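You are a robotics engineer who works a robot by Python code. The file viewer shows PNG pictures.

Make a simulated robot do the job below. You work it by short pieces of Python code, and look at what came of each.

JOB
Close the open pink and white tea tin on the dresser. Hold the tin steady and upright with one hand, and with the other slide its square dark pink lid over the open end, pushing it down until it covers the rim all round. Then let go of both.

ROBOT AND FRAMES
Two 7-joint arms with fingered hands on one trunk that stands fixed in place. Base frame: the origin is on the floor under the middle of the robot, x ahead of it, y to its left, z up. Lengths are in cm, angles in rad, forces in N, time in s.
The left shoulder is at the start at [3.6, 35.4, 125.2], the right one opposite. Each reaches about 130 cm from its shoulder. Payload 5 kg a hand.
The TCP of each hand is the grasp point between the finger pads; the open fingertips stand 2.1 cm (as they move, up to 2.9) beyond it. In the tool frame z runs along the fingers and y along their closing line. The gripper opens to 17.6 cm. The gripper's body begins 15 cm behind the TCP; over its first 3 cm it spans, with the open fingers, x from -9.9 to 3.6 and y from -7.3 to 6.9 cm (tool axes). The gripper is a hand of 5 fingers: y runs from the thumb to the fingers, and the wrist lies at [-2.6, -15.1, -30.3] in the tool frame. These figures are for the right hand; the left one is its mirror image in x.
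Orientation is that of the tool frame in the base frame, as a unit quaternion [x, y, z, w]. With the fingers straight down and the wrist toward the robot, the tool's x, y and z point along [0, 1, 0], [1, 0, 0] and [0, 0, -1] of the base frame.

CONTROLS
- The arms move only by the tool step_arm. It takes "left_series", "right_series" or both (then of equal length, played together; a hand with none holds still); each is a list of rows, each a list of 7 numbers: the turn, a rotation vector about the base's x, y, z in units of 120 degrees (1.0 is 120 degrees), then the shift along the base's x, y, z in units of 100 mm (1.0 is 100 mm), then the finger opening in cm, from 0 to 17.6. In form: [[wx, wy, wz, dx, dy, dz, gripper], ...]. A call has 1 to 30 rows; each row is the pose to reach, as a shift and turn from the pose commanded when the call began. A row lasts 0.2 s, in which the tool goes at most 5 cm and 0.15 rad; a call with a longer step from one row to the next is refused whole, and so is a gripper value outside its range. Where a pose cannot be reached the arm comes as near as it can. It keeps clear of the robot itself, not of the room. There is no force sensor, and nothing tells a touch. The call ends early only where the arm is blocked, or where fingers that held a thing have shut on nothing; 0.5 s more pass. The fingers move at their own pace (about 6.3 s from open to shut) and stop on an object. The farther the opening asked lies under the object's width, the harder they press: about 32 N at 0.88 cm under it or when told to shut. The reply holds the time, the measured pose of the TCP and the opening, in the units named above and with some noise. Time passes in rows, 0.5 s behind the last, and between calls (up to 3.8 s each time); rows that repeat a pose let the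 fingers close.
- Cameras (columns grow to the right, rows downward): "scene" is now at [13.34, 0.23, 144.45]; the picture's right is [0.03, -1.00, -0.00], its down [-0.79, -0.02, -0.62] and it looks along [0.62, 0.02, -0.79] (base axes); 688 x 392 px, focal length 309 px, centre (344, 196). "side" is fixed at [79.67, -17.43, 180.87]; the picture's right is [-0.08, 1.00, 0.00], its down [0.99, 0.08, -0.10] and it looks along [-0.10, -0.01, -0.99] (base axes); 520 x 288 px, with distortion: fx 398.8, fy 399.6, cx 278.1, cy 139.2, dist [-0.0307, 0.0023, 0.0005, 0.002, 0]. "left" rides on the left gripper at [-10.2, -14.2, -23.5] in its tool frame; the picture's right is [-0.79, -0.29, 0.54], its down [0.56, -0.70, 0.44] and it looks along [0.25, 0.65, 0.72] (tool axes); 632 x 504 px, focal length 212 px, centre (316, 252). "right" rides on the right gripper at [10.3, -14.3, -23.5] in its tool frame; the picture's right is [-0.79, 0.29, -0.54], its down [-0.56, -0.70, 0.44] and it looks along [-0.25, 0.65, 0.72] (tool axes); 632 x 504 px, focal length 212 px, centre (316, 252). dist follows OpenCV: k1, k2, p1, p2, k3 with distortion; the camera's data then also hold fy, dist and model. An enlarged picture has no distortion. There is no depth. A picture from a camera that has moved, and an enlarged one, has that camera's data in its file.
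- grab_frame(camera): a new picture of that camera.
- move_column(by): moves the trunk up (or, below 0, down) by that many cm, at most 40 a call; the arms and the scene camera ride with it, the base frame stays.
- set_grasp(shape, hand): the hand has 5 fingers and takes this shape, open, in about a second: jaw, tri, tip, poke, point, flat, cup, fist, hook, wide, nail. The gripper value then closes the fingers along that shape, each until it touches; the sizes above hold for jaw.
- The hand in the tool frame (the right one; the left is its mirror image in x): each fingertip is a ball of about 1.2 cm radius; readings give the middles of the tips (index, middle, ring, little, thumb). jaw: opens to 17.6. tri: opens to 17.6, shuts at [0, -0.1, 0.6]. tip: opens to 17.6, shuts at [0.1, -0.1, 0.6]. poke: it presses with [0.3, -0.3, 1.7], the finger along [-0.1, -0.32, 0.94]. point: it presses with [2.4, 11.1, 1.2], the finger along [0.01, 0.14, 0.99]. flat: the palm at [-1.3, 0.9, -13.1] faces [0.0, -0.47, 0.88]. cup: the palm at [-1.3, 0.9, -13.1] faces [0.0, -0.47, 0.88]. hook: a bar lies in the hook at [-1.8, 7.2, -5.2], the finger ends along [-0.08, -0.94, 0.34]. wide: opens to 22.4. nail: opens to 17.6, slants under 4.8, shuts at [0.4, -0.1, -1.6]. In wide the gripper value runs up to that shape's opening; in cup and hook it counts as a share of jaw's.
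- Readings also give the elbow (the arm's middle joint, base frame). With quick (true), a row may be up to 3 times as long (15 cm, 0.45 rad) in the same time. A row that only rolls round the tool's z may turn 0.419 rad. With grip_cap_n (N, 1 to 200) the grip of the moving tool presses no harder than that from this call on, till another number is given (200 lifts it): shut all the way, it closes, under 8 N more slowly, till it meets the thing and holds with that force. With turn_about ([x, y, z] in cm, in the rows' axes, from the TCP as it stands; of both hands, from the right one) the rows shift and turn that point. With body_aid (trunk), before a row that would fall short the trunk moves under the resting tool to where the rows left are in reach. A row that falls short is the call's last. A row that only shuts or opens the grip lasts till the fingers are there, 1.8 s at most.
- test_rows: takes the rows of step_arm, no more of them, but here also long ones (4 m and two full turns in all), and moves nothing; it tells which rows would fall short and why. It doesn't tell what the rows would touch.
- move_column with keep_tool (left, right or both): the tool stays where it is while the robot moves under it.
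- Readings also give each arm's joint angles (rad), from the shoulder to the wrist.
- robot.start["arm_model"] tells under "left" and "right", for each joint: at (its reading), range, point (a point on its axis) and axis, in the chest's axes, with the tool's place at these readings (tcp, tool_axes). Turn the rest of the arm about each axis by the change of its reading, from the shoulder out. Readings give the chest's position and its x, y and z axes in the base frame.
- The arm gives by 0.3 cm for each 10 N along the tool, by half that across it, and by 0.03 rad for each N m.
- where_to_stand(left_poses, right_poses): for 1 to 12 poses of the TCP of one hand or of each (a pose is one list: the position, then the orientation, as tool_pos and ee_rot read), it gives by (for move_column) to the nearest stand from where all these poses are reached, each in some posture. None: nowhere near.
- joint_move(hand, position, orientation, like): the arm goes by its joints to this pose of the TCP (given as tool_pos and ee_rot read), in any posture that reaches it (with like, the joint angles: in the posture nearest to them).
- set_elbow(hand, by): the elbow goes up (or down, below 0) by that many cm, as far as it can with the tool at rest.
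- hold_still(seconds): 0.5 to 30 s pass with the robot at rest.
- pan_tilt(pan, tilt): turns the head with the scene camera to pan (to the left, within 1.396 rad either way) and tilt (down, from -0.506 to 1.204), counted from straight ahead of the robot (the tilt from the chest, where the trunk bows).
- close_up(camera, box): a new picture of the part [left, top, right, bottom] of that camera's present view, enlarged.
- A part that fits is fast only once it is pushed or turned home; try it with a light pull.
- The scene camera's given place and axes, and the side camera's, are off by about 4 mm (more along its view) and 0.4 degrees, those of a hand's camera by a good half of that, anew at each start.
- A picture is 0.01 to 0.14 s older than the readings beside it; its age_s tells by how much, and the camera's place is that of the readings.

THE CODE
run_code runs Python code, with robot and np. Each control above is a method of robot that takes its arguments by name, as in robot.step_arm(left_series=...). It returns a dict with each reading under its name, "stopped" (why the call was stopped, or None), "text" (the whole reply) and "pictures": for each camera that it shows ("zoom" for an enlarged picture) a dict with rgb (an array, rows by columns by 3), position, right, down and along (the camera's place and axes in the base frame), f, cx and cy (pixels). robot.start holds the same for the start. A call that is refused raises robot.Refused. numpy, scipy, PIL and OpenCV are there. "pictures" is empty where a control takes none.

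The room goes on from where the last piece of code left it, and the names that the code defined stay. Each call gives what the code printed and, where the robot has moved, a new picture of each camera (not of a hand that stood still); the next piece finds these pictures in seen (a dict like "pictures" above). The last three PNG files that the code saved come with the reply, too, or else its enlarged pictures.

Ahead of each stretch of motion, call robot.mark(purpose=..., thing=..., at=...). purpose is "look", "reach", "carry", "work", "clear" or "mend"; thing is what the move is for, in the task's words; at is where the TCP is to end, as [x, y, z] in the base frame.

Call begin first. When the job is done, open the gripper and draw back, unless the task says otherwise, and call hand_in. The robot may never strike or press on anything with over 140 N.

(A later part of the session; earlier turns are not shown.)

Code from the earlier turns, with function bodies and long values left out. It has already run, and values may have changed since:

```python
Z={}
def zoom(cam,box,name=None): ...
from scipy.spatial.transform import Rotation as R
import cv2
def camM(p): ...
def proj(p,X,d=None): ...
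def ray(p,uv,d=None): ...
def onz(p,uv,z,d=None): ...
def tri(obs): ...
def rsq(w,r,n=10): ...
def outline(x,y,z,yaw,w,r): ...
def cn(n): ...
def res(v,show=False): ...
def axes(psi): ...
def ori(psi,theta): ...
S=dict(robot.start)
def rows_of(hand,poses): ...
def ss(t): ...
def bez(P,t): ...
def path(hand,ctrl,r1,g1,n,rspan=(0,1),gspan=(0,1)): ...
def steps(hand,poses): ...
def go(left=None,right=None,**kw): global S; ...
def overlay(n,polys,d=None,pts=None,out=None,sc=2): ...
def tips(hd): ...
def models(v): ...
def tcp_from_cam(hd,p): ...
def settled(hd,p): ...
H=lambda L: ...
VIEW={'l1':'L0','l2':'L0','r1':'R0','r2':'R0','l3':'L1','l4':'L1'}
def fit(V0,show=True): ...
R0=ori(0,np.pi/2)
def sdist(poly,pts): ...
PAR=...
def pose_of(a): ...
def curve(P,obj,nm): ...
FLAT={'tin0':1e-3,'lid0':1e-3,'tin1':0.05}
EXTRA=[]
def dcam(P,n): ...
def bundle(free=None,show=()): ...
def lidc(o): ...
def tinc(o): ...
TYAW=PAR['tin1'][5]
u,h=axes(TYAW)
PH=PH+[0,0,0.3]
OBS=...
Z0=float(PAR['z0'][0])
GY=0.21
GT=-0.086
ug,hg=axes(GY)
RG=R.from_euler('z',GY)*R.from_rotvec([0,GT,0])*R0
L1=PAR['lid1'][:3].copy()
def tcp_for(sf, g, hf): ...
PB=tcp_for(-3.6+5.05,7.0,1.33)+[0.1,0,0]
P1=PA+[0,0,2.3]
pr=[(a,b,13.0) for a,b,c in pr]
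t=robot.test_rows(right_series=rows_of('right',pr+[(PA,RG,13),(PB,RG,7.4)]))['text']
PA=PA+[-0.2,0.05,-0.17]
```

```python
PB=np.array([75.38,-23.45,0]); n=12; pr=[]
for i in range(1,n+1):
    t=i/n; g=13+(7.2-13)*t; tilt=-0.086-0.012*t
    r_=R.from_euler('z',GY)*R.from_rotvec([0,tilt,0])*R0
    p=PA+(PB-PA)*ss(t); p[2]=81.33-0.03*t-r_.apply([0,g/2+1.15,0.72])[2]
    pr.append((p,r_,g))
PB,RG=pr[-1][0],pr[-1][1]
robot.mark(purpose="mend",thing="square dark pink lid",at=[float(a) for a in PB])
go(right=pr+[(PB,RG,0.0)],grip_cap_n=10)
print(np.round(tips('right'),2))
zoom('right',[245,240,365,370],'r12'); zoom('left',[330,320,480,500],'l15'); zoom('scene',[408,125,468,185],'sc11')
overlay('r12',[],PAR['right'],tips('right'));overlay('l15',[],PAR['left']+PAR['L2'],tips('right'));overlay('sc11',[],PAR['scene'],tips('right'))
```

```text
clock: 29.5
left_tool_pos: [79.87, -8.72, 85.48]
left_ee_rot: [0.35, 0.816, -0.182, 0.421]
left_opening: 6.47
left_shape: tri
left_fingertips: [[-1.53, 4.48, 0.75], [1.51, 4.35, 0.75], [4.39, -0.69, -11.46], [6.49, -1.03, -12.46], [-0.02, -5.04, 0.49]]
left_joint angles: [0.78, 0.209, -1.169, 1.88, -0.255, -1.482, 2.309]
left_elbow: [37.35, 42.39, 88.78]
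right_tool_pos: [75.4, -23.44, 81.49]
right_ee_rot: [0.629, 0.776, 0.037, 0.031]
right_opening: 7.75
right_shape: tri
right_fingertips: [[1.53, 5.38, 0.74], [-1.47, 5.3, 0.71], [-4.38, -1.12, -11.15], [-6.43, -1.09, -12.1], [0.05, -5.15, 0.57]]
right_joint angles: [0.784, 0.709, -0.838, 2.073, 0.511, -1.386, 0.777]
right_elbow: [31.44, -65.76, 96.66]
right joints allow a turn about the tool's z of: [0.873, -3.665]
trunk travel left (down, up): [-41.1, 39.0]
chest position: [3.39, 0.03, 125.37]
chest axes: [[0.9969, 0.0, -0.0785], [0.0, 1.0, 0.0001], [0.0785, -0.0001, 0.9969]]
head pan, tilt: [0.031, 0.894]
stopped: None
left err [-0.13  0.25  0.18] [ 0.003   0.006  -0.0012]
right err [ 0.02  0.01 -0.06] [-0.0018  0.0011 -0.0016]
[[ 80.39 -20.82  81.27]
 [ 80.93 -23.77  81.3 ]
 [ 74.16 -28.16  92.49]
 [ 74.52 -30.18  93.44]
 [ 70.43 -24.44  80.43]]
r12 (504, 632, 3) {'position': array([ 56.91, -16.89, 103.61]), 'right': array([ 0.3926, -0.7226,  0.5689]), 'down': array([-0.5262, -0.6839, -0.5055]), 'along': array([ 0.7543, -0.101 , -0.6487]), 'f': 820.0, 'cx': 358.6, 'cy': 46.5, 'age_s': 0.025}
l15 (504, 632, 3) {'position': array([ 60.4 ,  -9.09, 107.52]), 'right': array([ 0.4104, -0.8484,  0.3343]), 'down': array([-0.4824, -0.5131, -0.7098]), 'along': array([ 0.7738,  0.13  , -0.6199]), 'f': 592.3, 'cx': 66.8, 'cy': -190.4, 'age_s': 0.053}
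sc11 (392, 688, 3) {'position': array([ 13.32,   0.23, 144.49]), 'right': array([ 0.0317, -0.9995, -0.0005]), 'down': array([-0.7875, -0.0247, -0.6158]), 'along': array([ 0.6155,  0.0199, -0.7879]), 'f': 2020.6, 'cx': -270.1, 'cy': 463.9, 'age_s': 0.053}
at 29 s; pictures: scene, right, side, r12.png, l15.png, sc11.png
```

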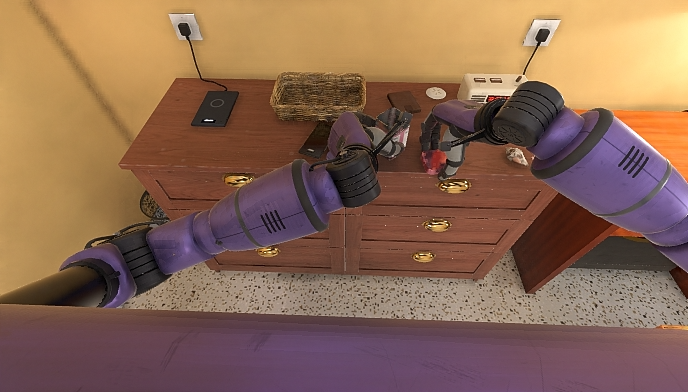

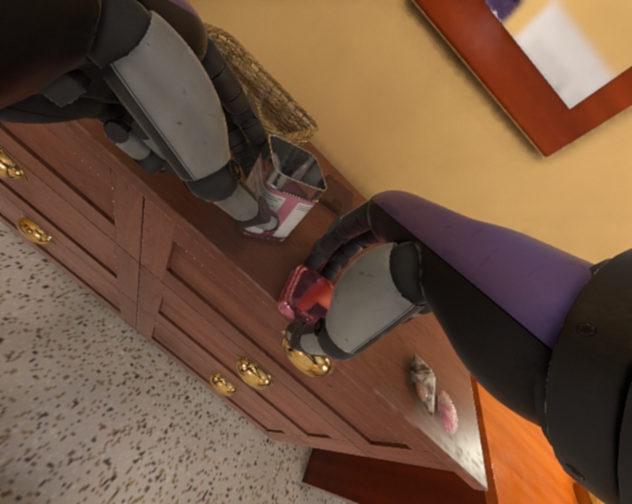

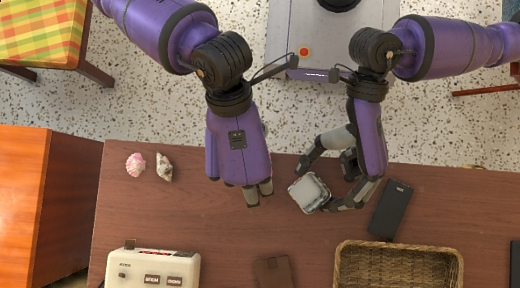

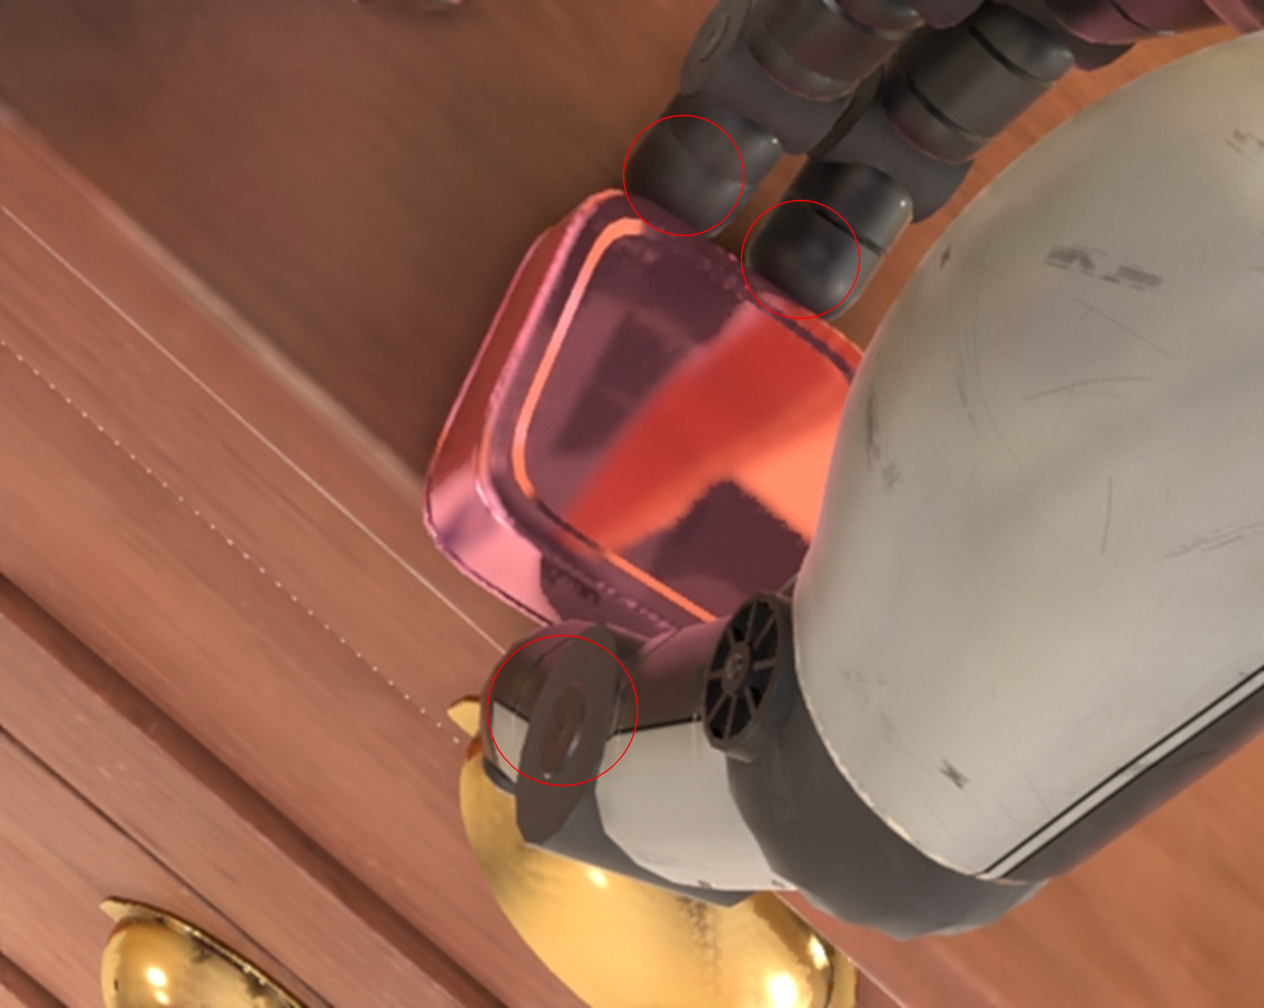

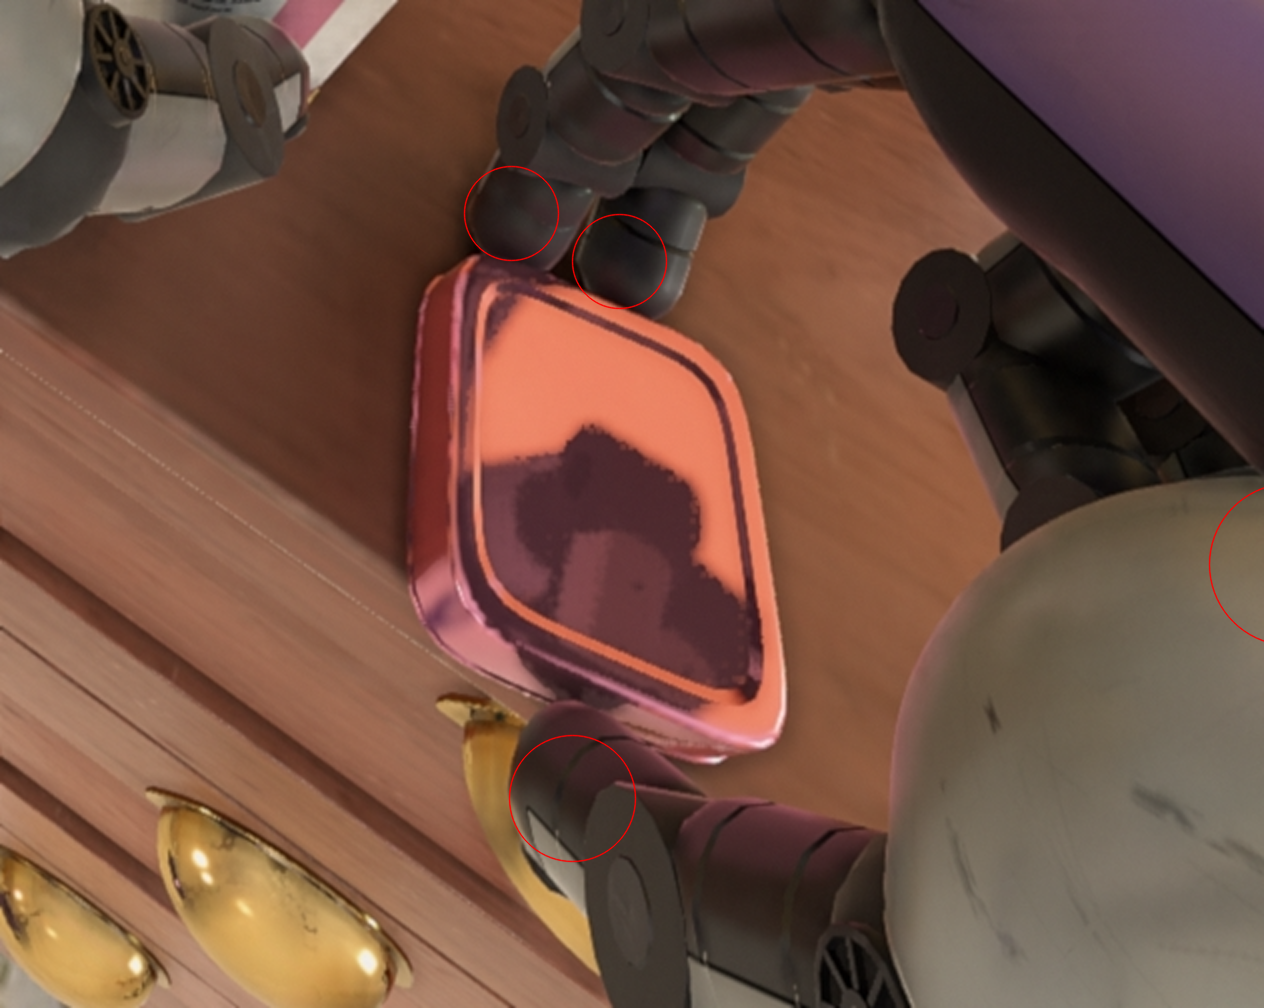

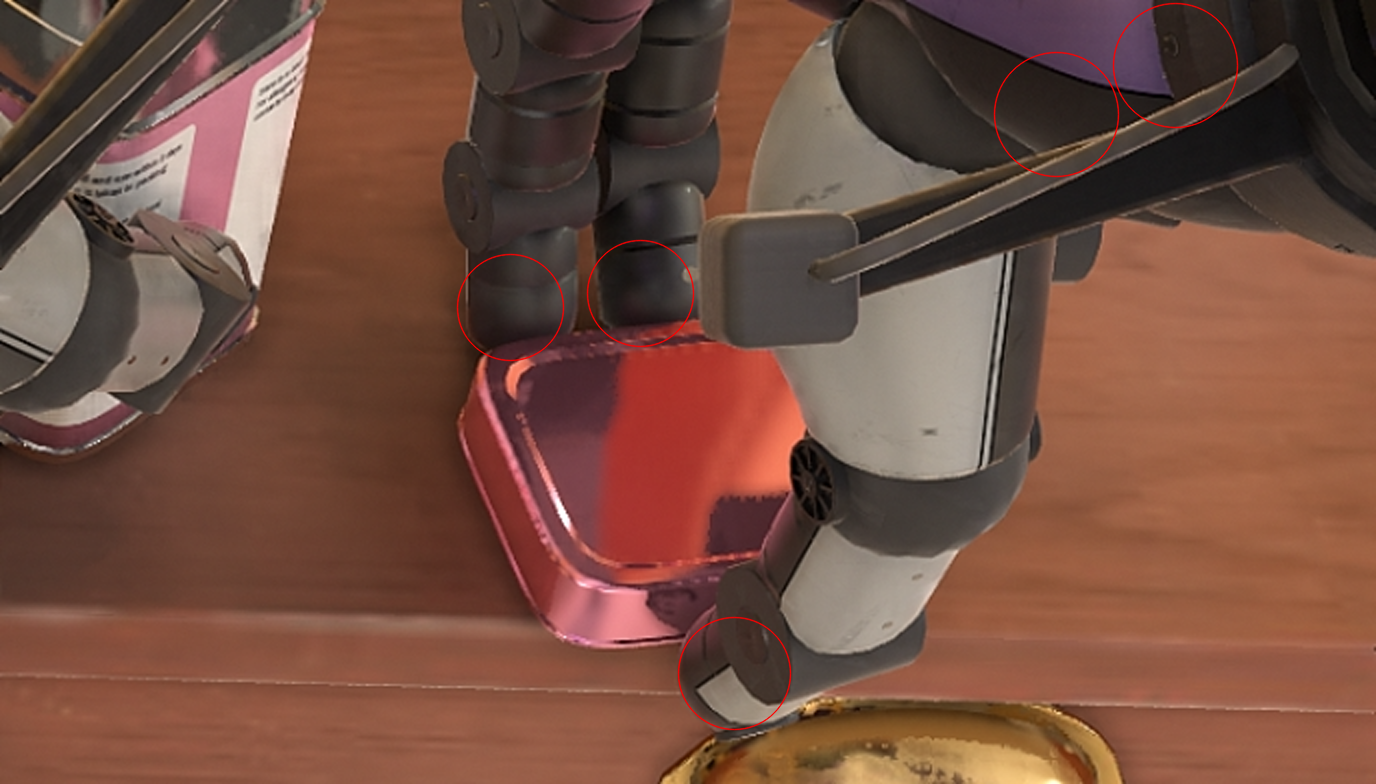

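```python
OBS+=[('r12','lid2','lt',H([(610,188),(590,200),(720,248),(840,333),(860,349),(555,255),(520,335),(485,420),(480,490),(505,530),(580,583),(640,622)])),
('r12','lid2','lb',H([(535,240),(505,300),(470,375),(435,455),(423,510),(440,552),(490,589),(545,626)])),
('l15','lid2','lt',H([(480,255),(560,279),(620,305),(680,330),(720,362),(745,420),(765,540),(785,670),(784,725),(755,750),(700,737),(620,697),(530,653),(480,620),(455,560),(454,440),(456,300)])),
('l15','lid2','lb',H([(430,285),(418,340),(412,450),(408,560),(420,620),(460,665),(530,697),(680,760),(715,765)])),
('sc11','lid2','lt',H([(490,352),(540,338),(620,328),(690,321),(477,375),(505,440),(545,520),(580,578),(630,588),(700,581)])),
('sc11','lid2','lb',H([(459,425),(480,485),(515,565),(545,625),(590,647),(660,642)]))]
VIEW.update(r12='R3',l15='L2')
PAR['lid2']=np.r_[75.6,-23.4,Z0,0,0,0.2]; FLAT['lid2']=0.1
bundle(free=['lid2','R3'],show=('r12','l15','sc11'))
p,rr=pose_of(PAR['lid2'])
print('tips in lid frame',np.round(rr.inv().apply(tips('right')-p),2))
for nm,o in(('index',[('r12',(687,177)),('l15',(521,217)),('sc11',(520,303))]),('middle',[('r12',(805,262)),('l15',(631,266)),('sc11',(650,287))]),('thumb',[('r12',(565,710)),('l15',(590,790)),('sc11',(743,668))])):
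    X=tri([(Z[n],(a/2,b/2),dcam(PAR,n)) for n,(a,b) in o]); print(nm,np.round(rr.inv().apply(X-p),2))
```

```text
r12 lid2 lt [ 1.2 -1.   0.9  1.2  1.3  1.4  1.3  0.2  0.2 -0.2  0.8  1.3]
r12 lid2 lb [-0.8 -0.7 -0.4 -1.3  0.8  1.3 -0.8  0.5]
l15 lid2 lt [ 0.3  0.6  0.8  1.5 -0.1 -1.2 -0.1  0.2 -0.3 -0.7  2.4 -0.2 -2.7 -1.3 -0.9  0.   0.8]
l15 lid2 lb [0.2 0.7 1.1 0.7 1.8 0.8 0.8 0.3 0.6]
sc11 lid2 lt [-1.  -1.  -0.2 -0.5  0.1 -1.  -3.3 -1.1 -2.2 -1.9]
sc11 lid2 lb [-0.9 -0.  -0.3  1.4  1.7  0.8]
lid2 [ 75.635 -23.808  80.14    0.018  -0.009   0.198] +- [0.031 0.029 0.044 0.007 0.005 0.006]
R3 [ 0.123  0.011  0.108  0.    -0.001  0.   ] +- [0.053 0.056 0.087 0.002 0.002 0.002]
tips in lid frame [[ 5.27  2.01  1.03]
 [ 5.21 -0.99  1.11]
 [-2.15 -3.77 12.44]
 [-2.18 -5.81 13.42]
 [-5.23  0.41  0.34]]
index [5.13 1.89 1.29]
middle [ 5.   -1.07  1.46]
thumb [-5.03  0.11  0.29]
at 29 s; pictures: none, as the robot has not moved
```

```python
robot.mark(purpose="carry",thing="square dark pink lid",at=[float(a) for a in PH])
P2=PB+[1.6,0,4.0]
go(right=path('right',[PB+[0,0,1.5],PB+[0,0,2.8],P2],RG,0.0,9))
print(np.round(tips('right'),2))
zoom('right',[245,240,365,370],'r13'); zoom('left',[350,310,500,490],'l16'); zoom('scene',[408,112,468,172],'sc12')
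overlay('r13',[],PAR['right'],tips('right'));overlay('l16',[],PAR['left']+PAR['L2'],tips('right'));overlay('sc12',[],PAR['scene'],tips('right'))
```

```text
clock: 31.6
left_tool_pos: [79.87, -8.71, 85.5]
left_ee_rot: [0.35, 0.816, -0.181, 0.422]
left_opening: 6.42
left_shape: tri
left_fingertips: [[-1.53, 4.48, 0.75], [1.62, 4.3, 0.68], [4.39, -0.69, -11.46], [6.49, -1.03, -12.46], [-0.02, -5.04, 0.49]]
left_joint angles: [0.78, 0.209, -1.169, 1.88, -0.255, -1.484, 2.309]
left_elbow: [37.35, 42.39, 88.78]
right_tool_pos: [77.02, -23.68, 85.55]
right_ee_rot: [0.629, 0.776, 0.035, 0.03]
right_opening: 7.7
right_shape: tri
right_fingertips: [[1.6, 5.34, 0.65], [-1.47, 5.3, 0.71], [-4.38, -0.84, -11.39], [-6.46, -0.89, -12.27], [0.05, -5.15, 0.57]]
right_joint angles: [0.848, 0.689, -0.812, 2.054, 0.571, -1.438, 0.749]
right_elbow: [33.78, -65.15, 98.91]
right joints allow a turn about the tool's z of: [0.873, -3.665]
trunk travel left (down, up): [-41.1, 39.0]
chest position: [3.39, 0.02, 125.37]
chest axes: [[0.9969, 0.0, -0.0786], [0.0, 1.0, 0.0001], [0.0786, -0.0001, 0.9969]]
head pan, tilt: [0.031, 0.894]
stopped: None
left err [-0.13  0.26  0.2 ] [ 0.0039  0.0037 -0.    ]
right err [ 0.04 -0.23 -0.  ] [-0.0037  0.0052 -0.0016]
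[[ 81.95 -21.    85.39]
 [ 82.55 -24.01  85.33]
 [ 76.08 -28.33  96.83]
 [ 76.38 -30.39  97.7 ]
 [ 72.04 -24.68  84.51]]
r13 (504, 632, 3) {'position': array([ 58.78, -17.18, 107.6 ]), 'right': array([ 0.395 , -0.7222,  0.5678]), 'down': array([-0.5276, -0.6842, -0.5033]), 'along': array([ 0.7521, -0.1008, -0.6513]), 'f': 820.0, 'cx': 358.6, 'cy': 46.5, 'age_s': 0.043}
l16 (504, 632, 3) {'position': array([ 60.39,  -9.13, 107.52]), 'right': array([ 0.4103, -0.849 ,  0.333 ]), 'down': array([-0.4818, -0.5118, -0.7112]), 'along': array([ 0.7742,  0.1314, -0.6191]), 'f': 592.3, 'cx': 10.8, 'cy': -162.4, 'age_s': 0.037}
sc12 (392, 688, 3) {'position': array([ 13.33,   0.22, 144.49]), 'right': array([ 0.0316, -0.9995, -0.0005]), 'down': array([-0.7875, -0.0246, -0.6158]), 'along': array([ 0.6155,  0.0199, -0.7879]), 'f': 2020.6, 'cx': -270.1, 'cy': 548.8, 'age_s': 0.037}
at 32 s; pictures: scene, right, side, r13.png, l16.png, sc12.png
```

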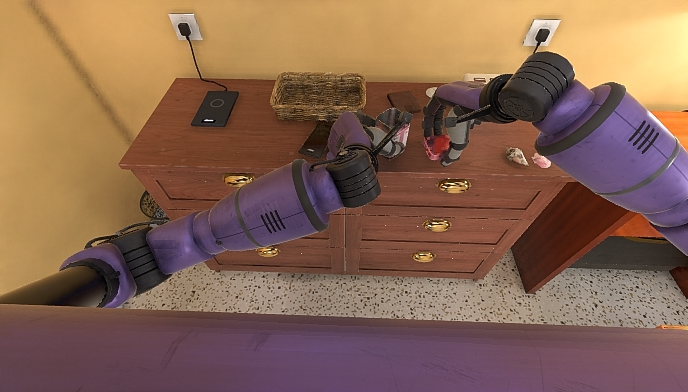

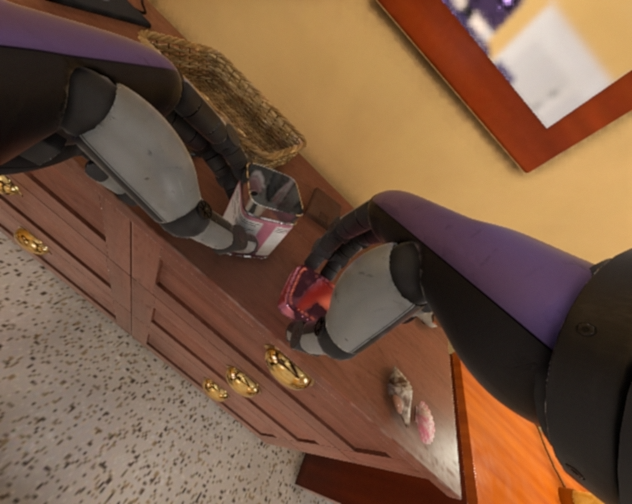

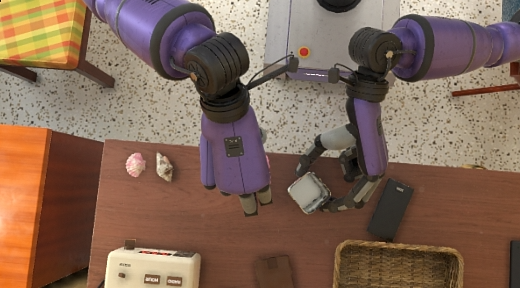

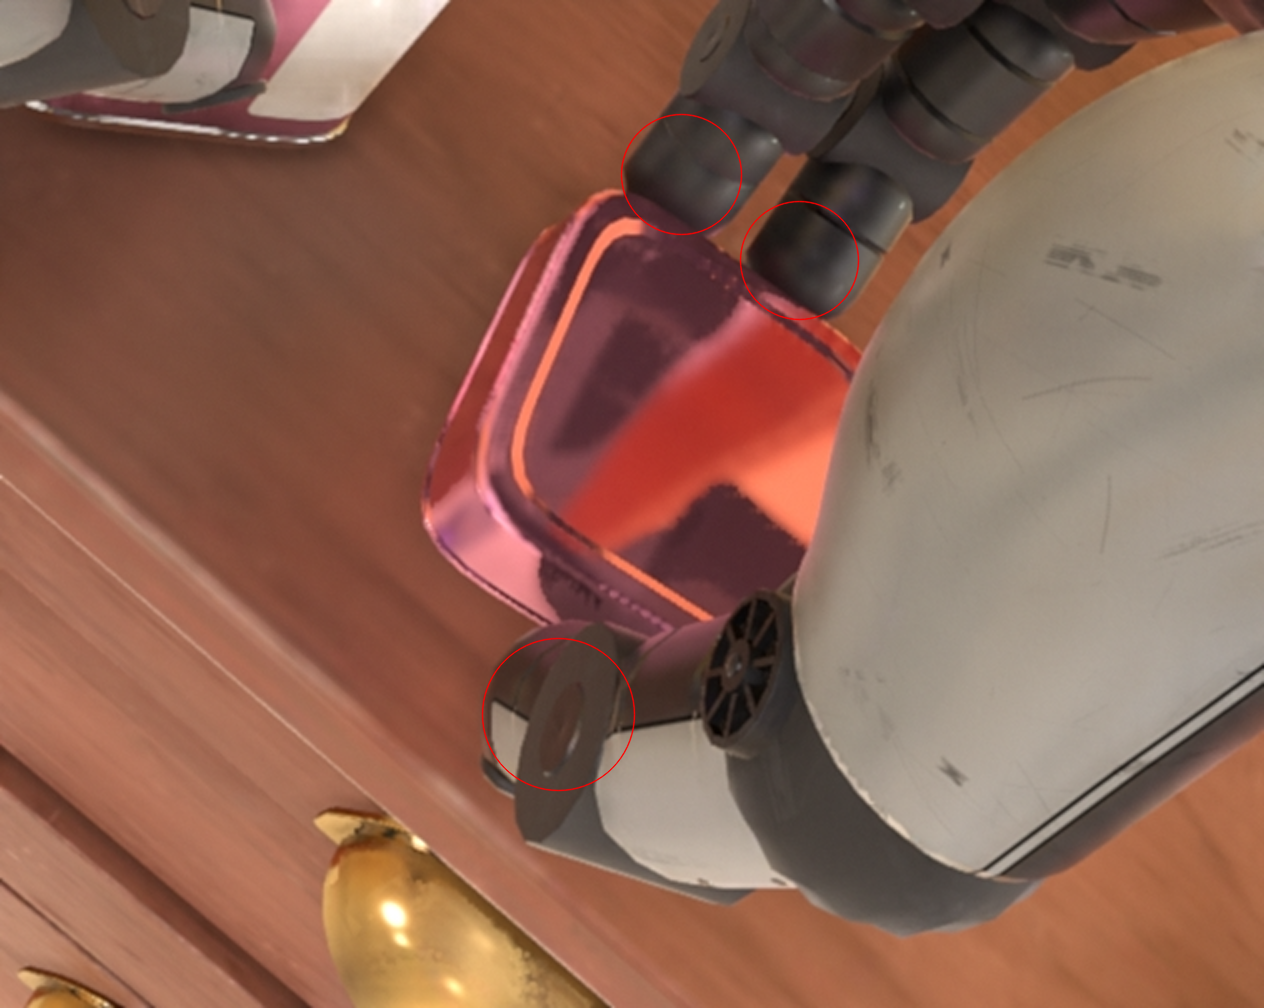

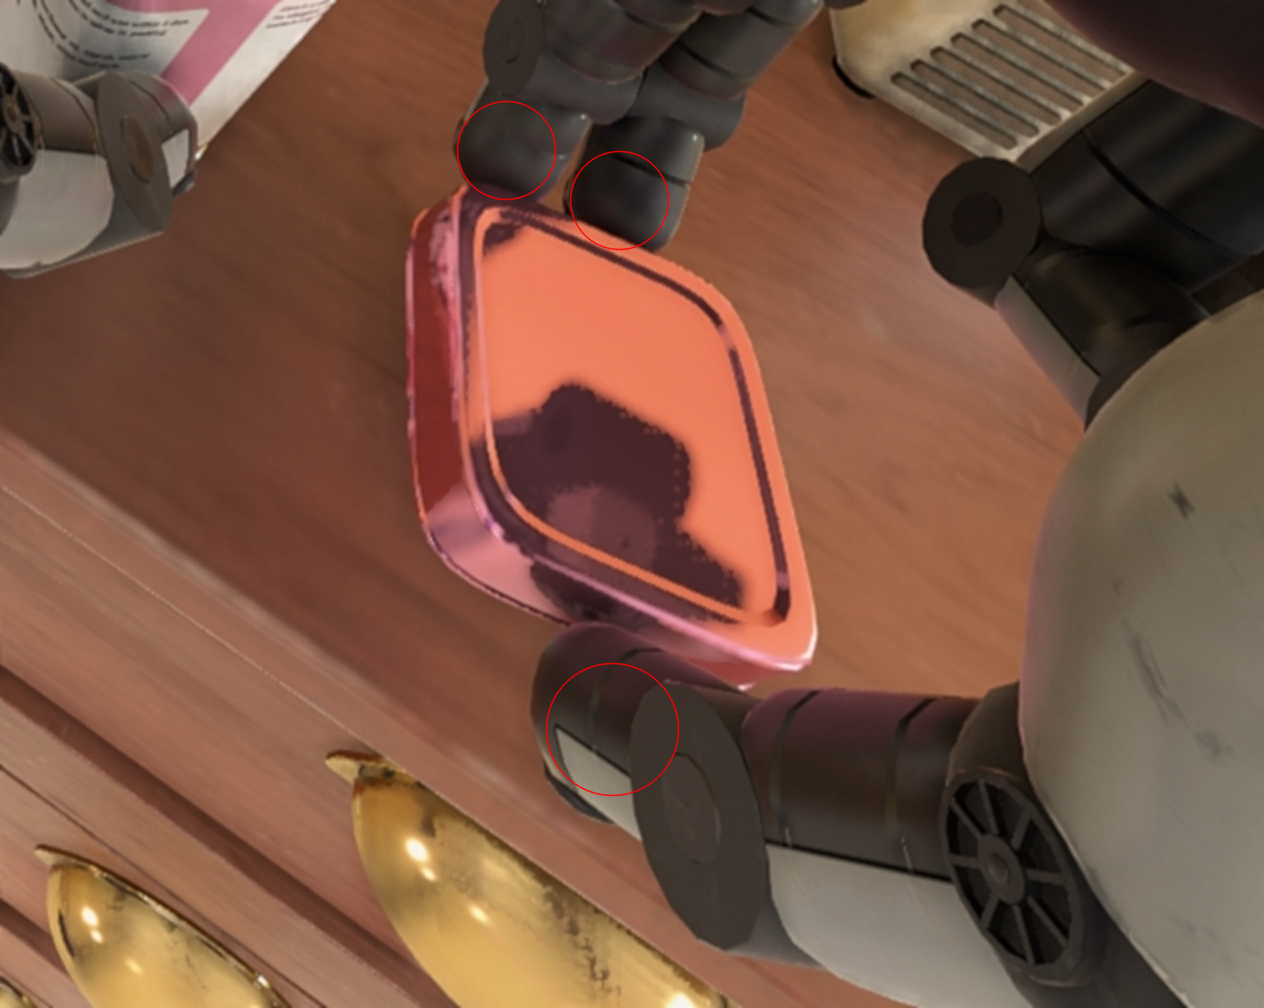

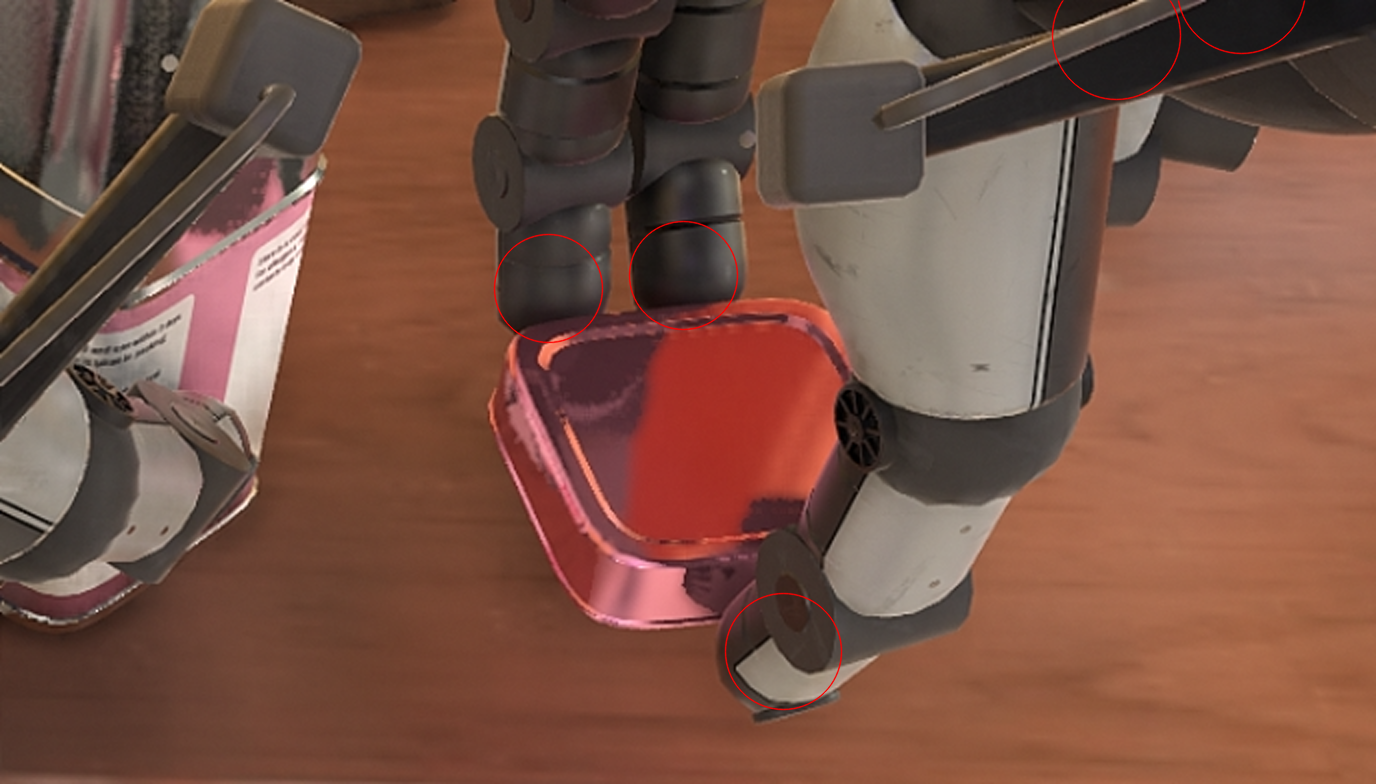

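```python
OBS+=[('r13','lid3','lt',H([(610,188),(590,201),(720,249),(840,334),(860,351),(553,255),(518,335),(484,420),(478,490),(504,530),(580,584),(640,623)])),
('r13','lid3','lb',H([(535,241),(503,300),(468,375),(434,455),(422,510),(439,552),(490,591),(545,627)])),
('l16','lid3','lt',H([(475,186),(560,211),(620,236),(680,263),(720,293),(745,335),(770,430),(800,550),(817,625),(805,667),(750,663),(670,626),(580,583),(510,545),(470,490),(458,380),(452,240)])),
('l16','lid3','lb',H([(418,215),(406,270),(407,370),(410,460),(424,530),(460,577),(520,608),(555,624),(742,690)])),
('sc12','lid3','lt',H([(525,331),(580,319),(680,306),(770,298),(820,308),(845,350),(508,352),(540,425),(580,500),(615,553),(665,565),(740,559)])),
('sc12','lid3','lb',H([(489,410),(512,468),(548,545),(582,607),(625,629),(700,625)]))]
VIEW.update(r13='R4',l16='L3')
PAR['lid3']=np.r_[77.2,-23.9,84.2,0,0,0.2]; PAR['L3']=PAR['L2'].copy()
zoom('left',[285,240,405,350],'l17'); VIEW['l17']='L3'
# has the left view of the tin changed?
def shift(a,b,box):
    x0,y0,x1,y1=box; f=lambda n:cv2.cvtColor(Z[n]['rgb'],cv2.COLOR_RGB2GRAY)[y0:y1,x0:x1].astype(np.float32)
    return np.round(cv2.phaseCorrelate(f(a),f(b),cv2.createHanningWindow((x1-x0,y1-y0),cv2.CV_32F))[0],2)
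print('label',shift('l8','l17',(130,200,330,400)),'wallet',shift('l8','l17',(470,20,630,240)))
EXTRA[:]=[lambda P:(P['L3']-P['L2'])/np.array([.03]*3+[.001]*3)]
bundle(free=['lid3','R4','L3'],show=('r13','l16','sc12'))
def inhand(o,tp,tr):
    p,rr=pose_of(PAR[o]); return tr.inv().apply(p-tp),tr.inv()*rr
a3,b3=inhand('lid3',np.array(S['right_tool_pos']),R.from_quat(S['right_ee_rot']))
a2,b2=inhand('lid2',np.array([75.4,-23.44,81.49]),R.from_quat([0.629,0.776,0.037,0.031]))
print(a2,a3,(R0*b2).as_rotvec(),(R0*b3).as_rotvec())
IH=((a2+a3)/2,R.concatenate([b2,b3]).mean())
pt,rt=pose_of(PAR['tin1']); RIM=pt+rt.apply([0,0,PAR['tin'][0]])
RH=R.from_euler('z',PAR['tin1'][5])*IH[1].inv()
PH=RIM+[0,0,1.5]-RH.apply(IH[0]); print(PH,(R.from_euler('z',-TYAW)*RH*R0.inv()).as_rotvec())
pr=path('right',[P2+[1.5,0,6],P2+[3.5,0,14],PH+[0,-1.5,5],PH],RH,0.0,18,rspan=(.1,.85))
print(steps('right',pr))
lo=IH[1].apply(rsq(7.8,1.4))+IH[0]
for p,r_,g in pr:
    c=p+r_.apply(lo); d=sdist(curve(PAR,'tin1','rim')[:,:2],c[:,:2]).min()
    print(np.round(p,1),'side gap',round(d,1),'over rim',round(c[:,2].min()-RIM[2],1),'cam gap',round(np.linalg.norm(p+r_.apply([10.2,-14.3,-23.5])-[60.4,-9.1,107.5]),1))
print(robot.test_rows(right_series=rows_of('right',pr+[(PH-[0,0,4],RH,0)]))['text'])
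```

```text
l17 (504, 632, 3) {'position': array([ 60.39,  -9.13, 107.52]), 'right': array([ 0.4103, -0.849 ,  0.333 ]), 'down': array([-0.4818, -0.5118, -0.7112]), 'along': array([ 0.7742,  0.1314, -0.6191]), 'f': 969.1, 'cx': 183.1, 'cy': 55.0, 'age_s': 0.037}
label [-0.33 -0.16] wallet [-0.28  0.7 ]
r13 lid3 lt [ 0.8 -2.   0.6  0.8  0.7  1.6  1.8  0.4  0.6 -0.8  0.4  1.1]
r13 lid3 lb [-2.  -0.6 -0.1 -1.2  0.6  0.7 -0.9  0.1]
l16 lid3 lt [-1.9  0.9  1.6  1.4  0.7 -0.2 -0.1  0.3  0.6  0.1  1.5  0.3 -1.8 -2.   0.3  0.6 -0.3]
l16 lid3 lb [-0.6  1.1  1.9  1.5  1.2  0.3  0.1  0.6 -0.1]
sc12 lid3 lt [-1.1 -1.   0.4  0.   0.5 -5.   0.1 -1.1 -3.  -1.7 -2.1 -1.4]
sc12 lid3 lb [-1.3 -0.7 -0.8  0.9  2.2  1.8]
lid3 [ 77.275 -23.877  84.119   0.023  -0.003   0.205] +- [0.064 0.037 0.06  0.007 0.005 0.006]
R4 [-0.004 -0.042  0.035 -0.     0.001 -0.   ] +- [0.055 0.056 0.088 0.002 0.002 0.002]
L3 [ 0.018  0.     0.038  0.001  0.001 -0.001] +- [0.023 0.025 0.028 0.001 0.001 0.001]
[-0.40630459  0.02282661  1.35922423] [-0.24184142  0.0762886   1.44524862] [ 0.01737047  0.08424875 -0.01091323] [ 0.02368035  0.08418715 -0.00458364]
[ 80.8148827  -10.51050616  94.14975649] [-0.02050113 -0.08422405  0.00832558]
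(np.float64(1.8447971677505417), 0.06255825495077696)
[ 77.  -23.4  85.8] side gap 4.4 over rim -7.0 cam gap 8.0
[ 77.2 -23.4  86.4] side gap 4.4 over rim -6.4 cam gap 8.0
[ 77.4 -23.4  87.4] side gap 4.3 over rim -5.4 cam gap 8.3
[ 77.8 -23.4  88.7] side gap 4.1 over rim -4.1 cam gap 9.1
[ 78.2 -23.2  90.2] side gap 3.8 over rim -2.5 cam gap 10.2
[ 78.6 -22.8  91.9] side gap 3.3 over rim -0.8 cam gap 11.4
[ 79.1 -22.1  93.6] side gap 2.5 over rim 0.8 cam gap 12.7
[ 79.5 -21.1  95.1] side gap 1.4 over rim 2.3 cam gap 13.8
[ 79.9 -19.8  96.2] side gap -0.0 over rim 3.5 cam gap 14.5
[ 80.2 -18.2  97. ] side gap -1.6 over rim 4.3 cam gap 14.8
[ 80.4 -16.4  97.4] side gap -2.9 over rim 4.7 cam gap 14.6
[ 80.6 -14.7  97.3] side gap -3.1 over rim 4.6 cam gap 14.1
[ 80.7 -13.2  96.9] side gap -2.1 over rim 4.2 cam gap 13.4
[ 80.8 -12.1  96.2] side gap -1.2 over rim 3.6 cam gap 12.5
[ 80.8 -11.2  95.5] side gap -0.4 over rim 2.8 cam gap 11.6
[ 80.8 -10.8  94.8] side gap 0.1 over rim 2.2 cam gap 10.8
[ 80.8 -10.6  94.3] side gap 0.2 over rim 1.7 cam gap 10.3
[ 80.8 -10.5  94.1] side gap 0.3 over rim 1.5 cam gap 10.1
every row is in reach
right fingertips at the last pose, as now bent (base frame): [[83.6, -5.8, 89.9], [85.7, -8.0, 89.9], [82.5, -14.8, 101.5], [83.8, -16.5, 102.5], [77.3, -14.2, 89.2]]
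at 32 s; pictures: scene, side, l17.png
```

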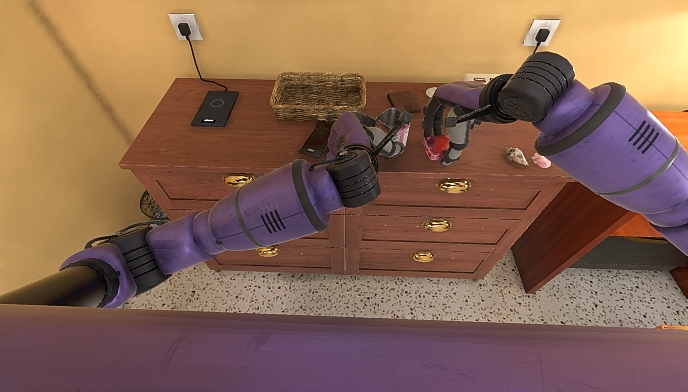

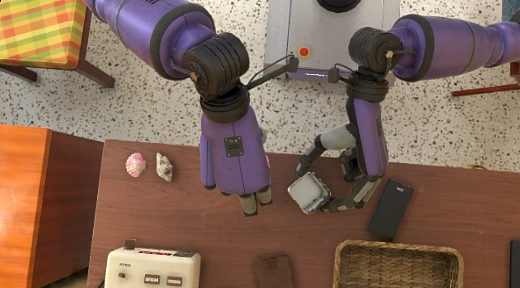

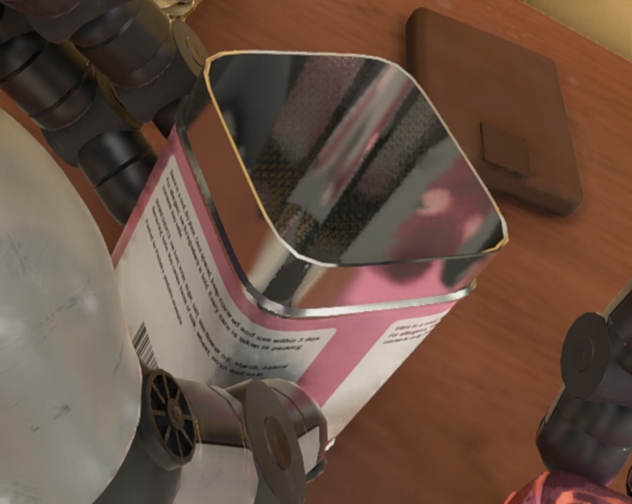

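```python
RH=R.from_rotvec(0.008*u)*RH
PH=RIM+[0,0,1.0]-RH.apply(IH[0])
pr=path('right',[P2+[1.5,0,6],P2+[3.5,0,14],PH+[0,-1.5,5],PH],RH,0.0,18,rspan=(.1,.85))
robot.mark(purpose="carry",thing="square dark pink lid",at=[float(a) for a in PH])
go(right=pr)
zoom('right',[245,240,365,370],'r14'); zoom('left',[290,220,420,340],'l18'); zoom('scene',[365,92,425,152],'sc13');zoom('side',[270,150,350,228],'si7')
tp,tr=np.array(S['right_tool_pos']),R.from_quat(S['right_ee_rot'])
rl=tr*IH[1]; yaw=rl.as_euler('zyx')[0]; tl=(rl*R.from_euler('z',-yaw)).as_rotvec()
PAR['lid4']=np.r_[tp+tr.apply(IH[0]),tl[:2],yaw]; print(PAR['lid4'],RIM)
overlay('r14',[]);overlay('l18',[]);overlay('sc13',[])
```

```text
clock: 35.6
left_tool_pos: [79.88, -8.69, 85.51]
left_ee_rot: [0.349, 0.817, -0.182, 0.422]
left_opening: 6.41
left_shape: tri
left_fingertips: [[-1.53, 4.48, 0.75], [1.47, 4.31, 0.73], [4.39, -0.69, -11.46], [6.49, -1.03, -12.46], [-0.02, -5.04, 0.49]]
left_joint angles: [0.782, 0.209, -1.168, 1.881, -0.253, -1.485, 2.307]
left_elbow: [37.35, 42.39, 88.78]
right_tool_pos: [81.05, -10.78, 93.69]
right_ee_rot: [0.388, 0.921, 0.036, 0.023]
right_opening: 7.77
right_shape: tri
right_fingertips: [[1.6, 5.34, 0.65], [-1.47, 5.3, 0.71], [-4.38, -0.84, -11.39], [-6.46, -0.89, -12.27], [0.09, -5.17, 0.51]]
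right_joint angles: [1.075, 0.515, -0.841, 1.803, 0.969, -1.335, 0.195]
right_elbow: [43.06, -57.58, 103.24]
right joints allow a turn about the tool's z of: [2.793, -2.967]
trunk travel left (down, up): [-41.1, 39.0]
chest position: [3.41, 0.03, 125.28]
chest axes: [[0.9969, 0.0, -0.0791], [0.0, 1.0, 0.0], [0.0791, 0.0, 0.9969]]
head pan, tilt: [0.031, 0.894]
stopped: None
left err [-0.12  0.28  0.21] [0.0018 0.0056 0.0015]
right err [ 0.23 -0.26  0.04] [-0.0011 -0.0011 -0.0009]
r14 (504, 632, 3) {'position': array([ 61.91, -14.61, 115.8 ]), 'right': array([ 0.7189, -0.3932,  0.5732]), 'down': array([-0.0801, -0.866 , -0.4935]), 'along': array([ 0.6905,  0.3089, -0.654 ]), 'f': 820.0, 'cx': 358.6, 'cy': 46.5, 'age_s': 0.046}
l18 (504, 632, 3) {'position': array([ 60.35,  -8.91, 107.52]), 'right': array([ 0.4104, -0.8487,  0.3336]), 'down': array([-0.4818, -0.5125, -0.7108]), 'along': array([ 0.7742,  0.131 , -0.6192]), 'f': 888.4, 'cx': 152.2, 'cy': 134.4, 'age_s': 0.04}
sc13 (392, 688, 3) {'position': array([ 13.36,   0.23, 144.39]), 'right': array([ 0.0317, -0.9995, -0.0005]), 'down': array([-0.7876, -0.0247, -0.6157]), 'along': array([ 0.6154,  0.0199, -0.788 ]), 'f': 2020.6, 'cx': 10.8, 'cy': 679.5, 'age_s': 0.04}
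si7 (289, 520, 3) {'position': array([ 79.67, -17.43, 180.87]), 'right': array([-0.0818,  0.9967,  0.    ]), 'down': array([ 0.9912,  0.0813, -0.1048]), 'along': array([-0.1045, -0.0086, -0.9945]), 'f': 1477.7, 'cx': 141.7, 'cy': -40.1, 'age_s': 0.056}
[ 81.41005028 -10.90957513  92.30172037   0.00463307   0.00442363   0.76586997] [ 81.18119629 -10.64616586  91.26369839]
at 36 s; pictures: scene, right, side, r14.png, l18.png, sc13.png
```

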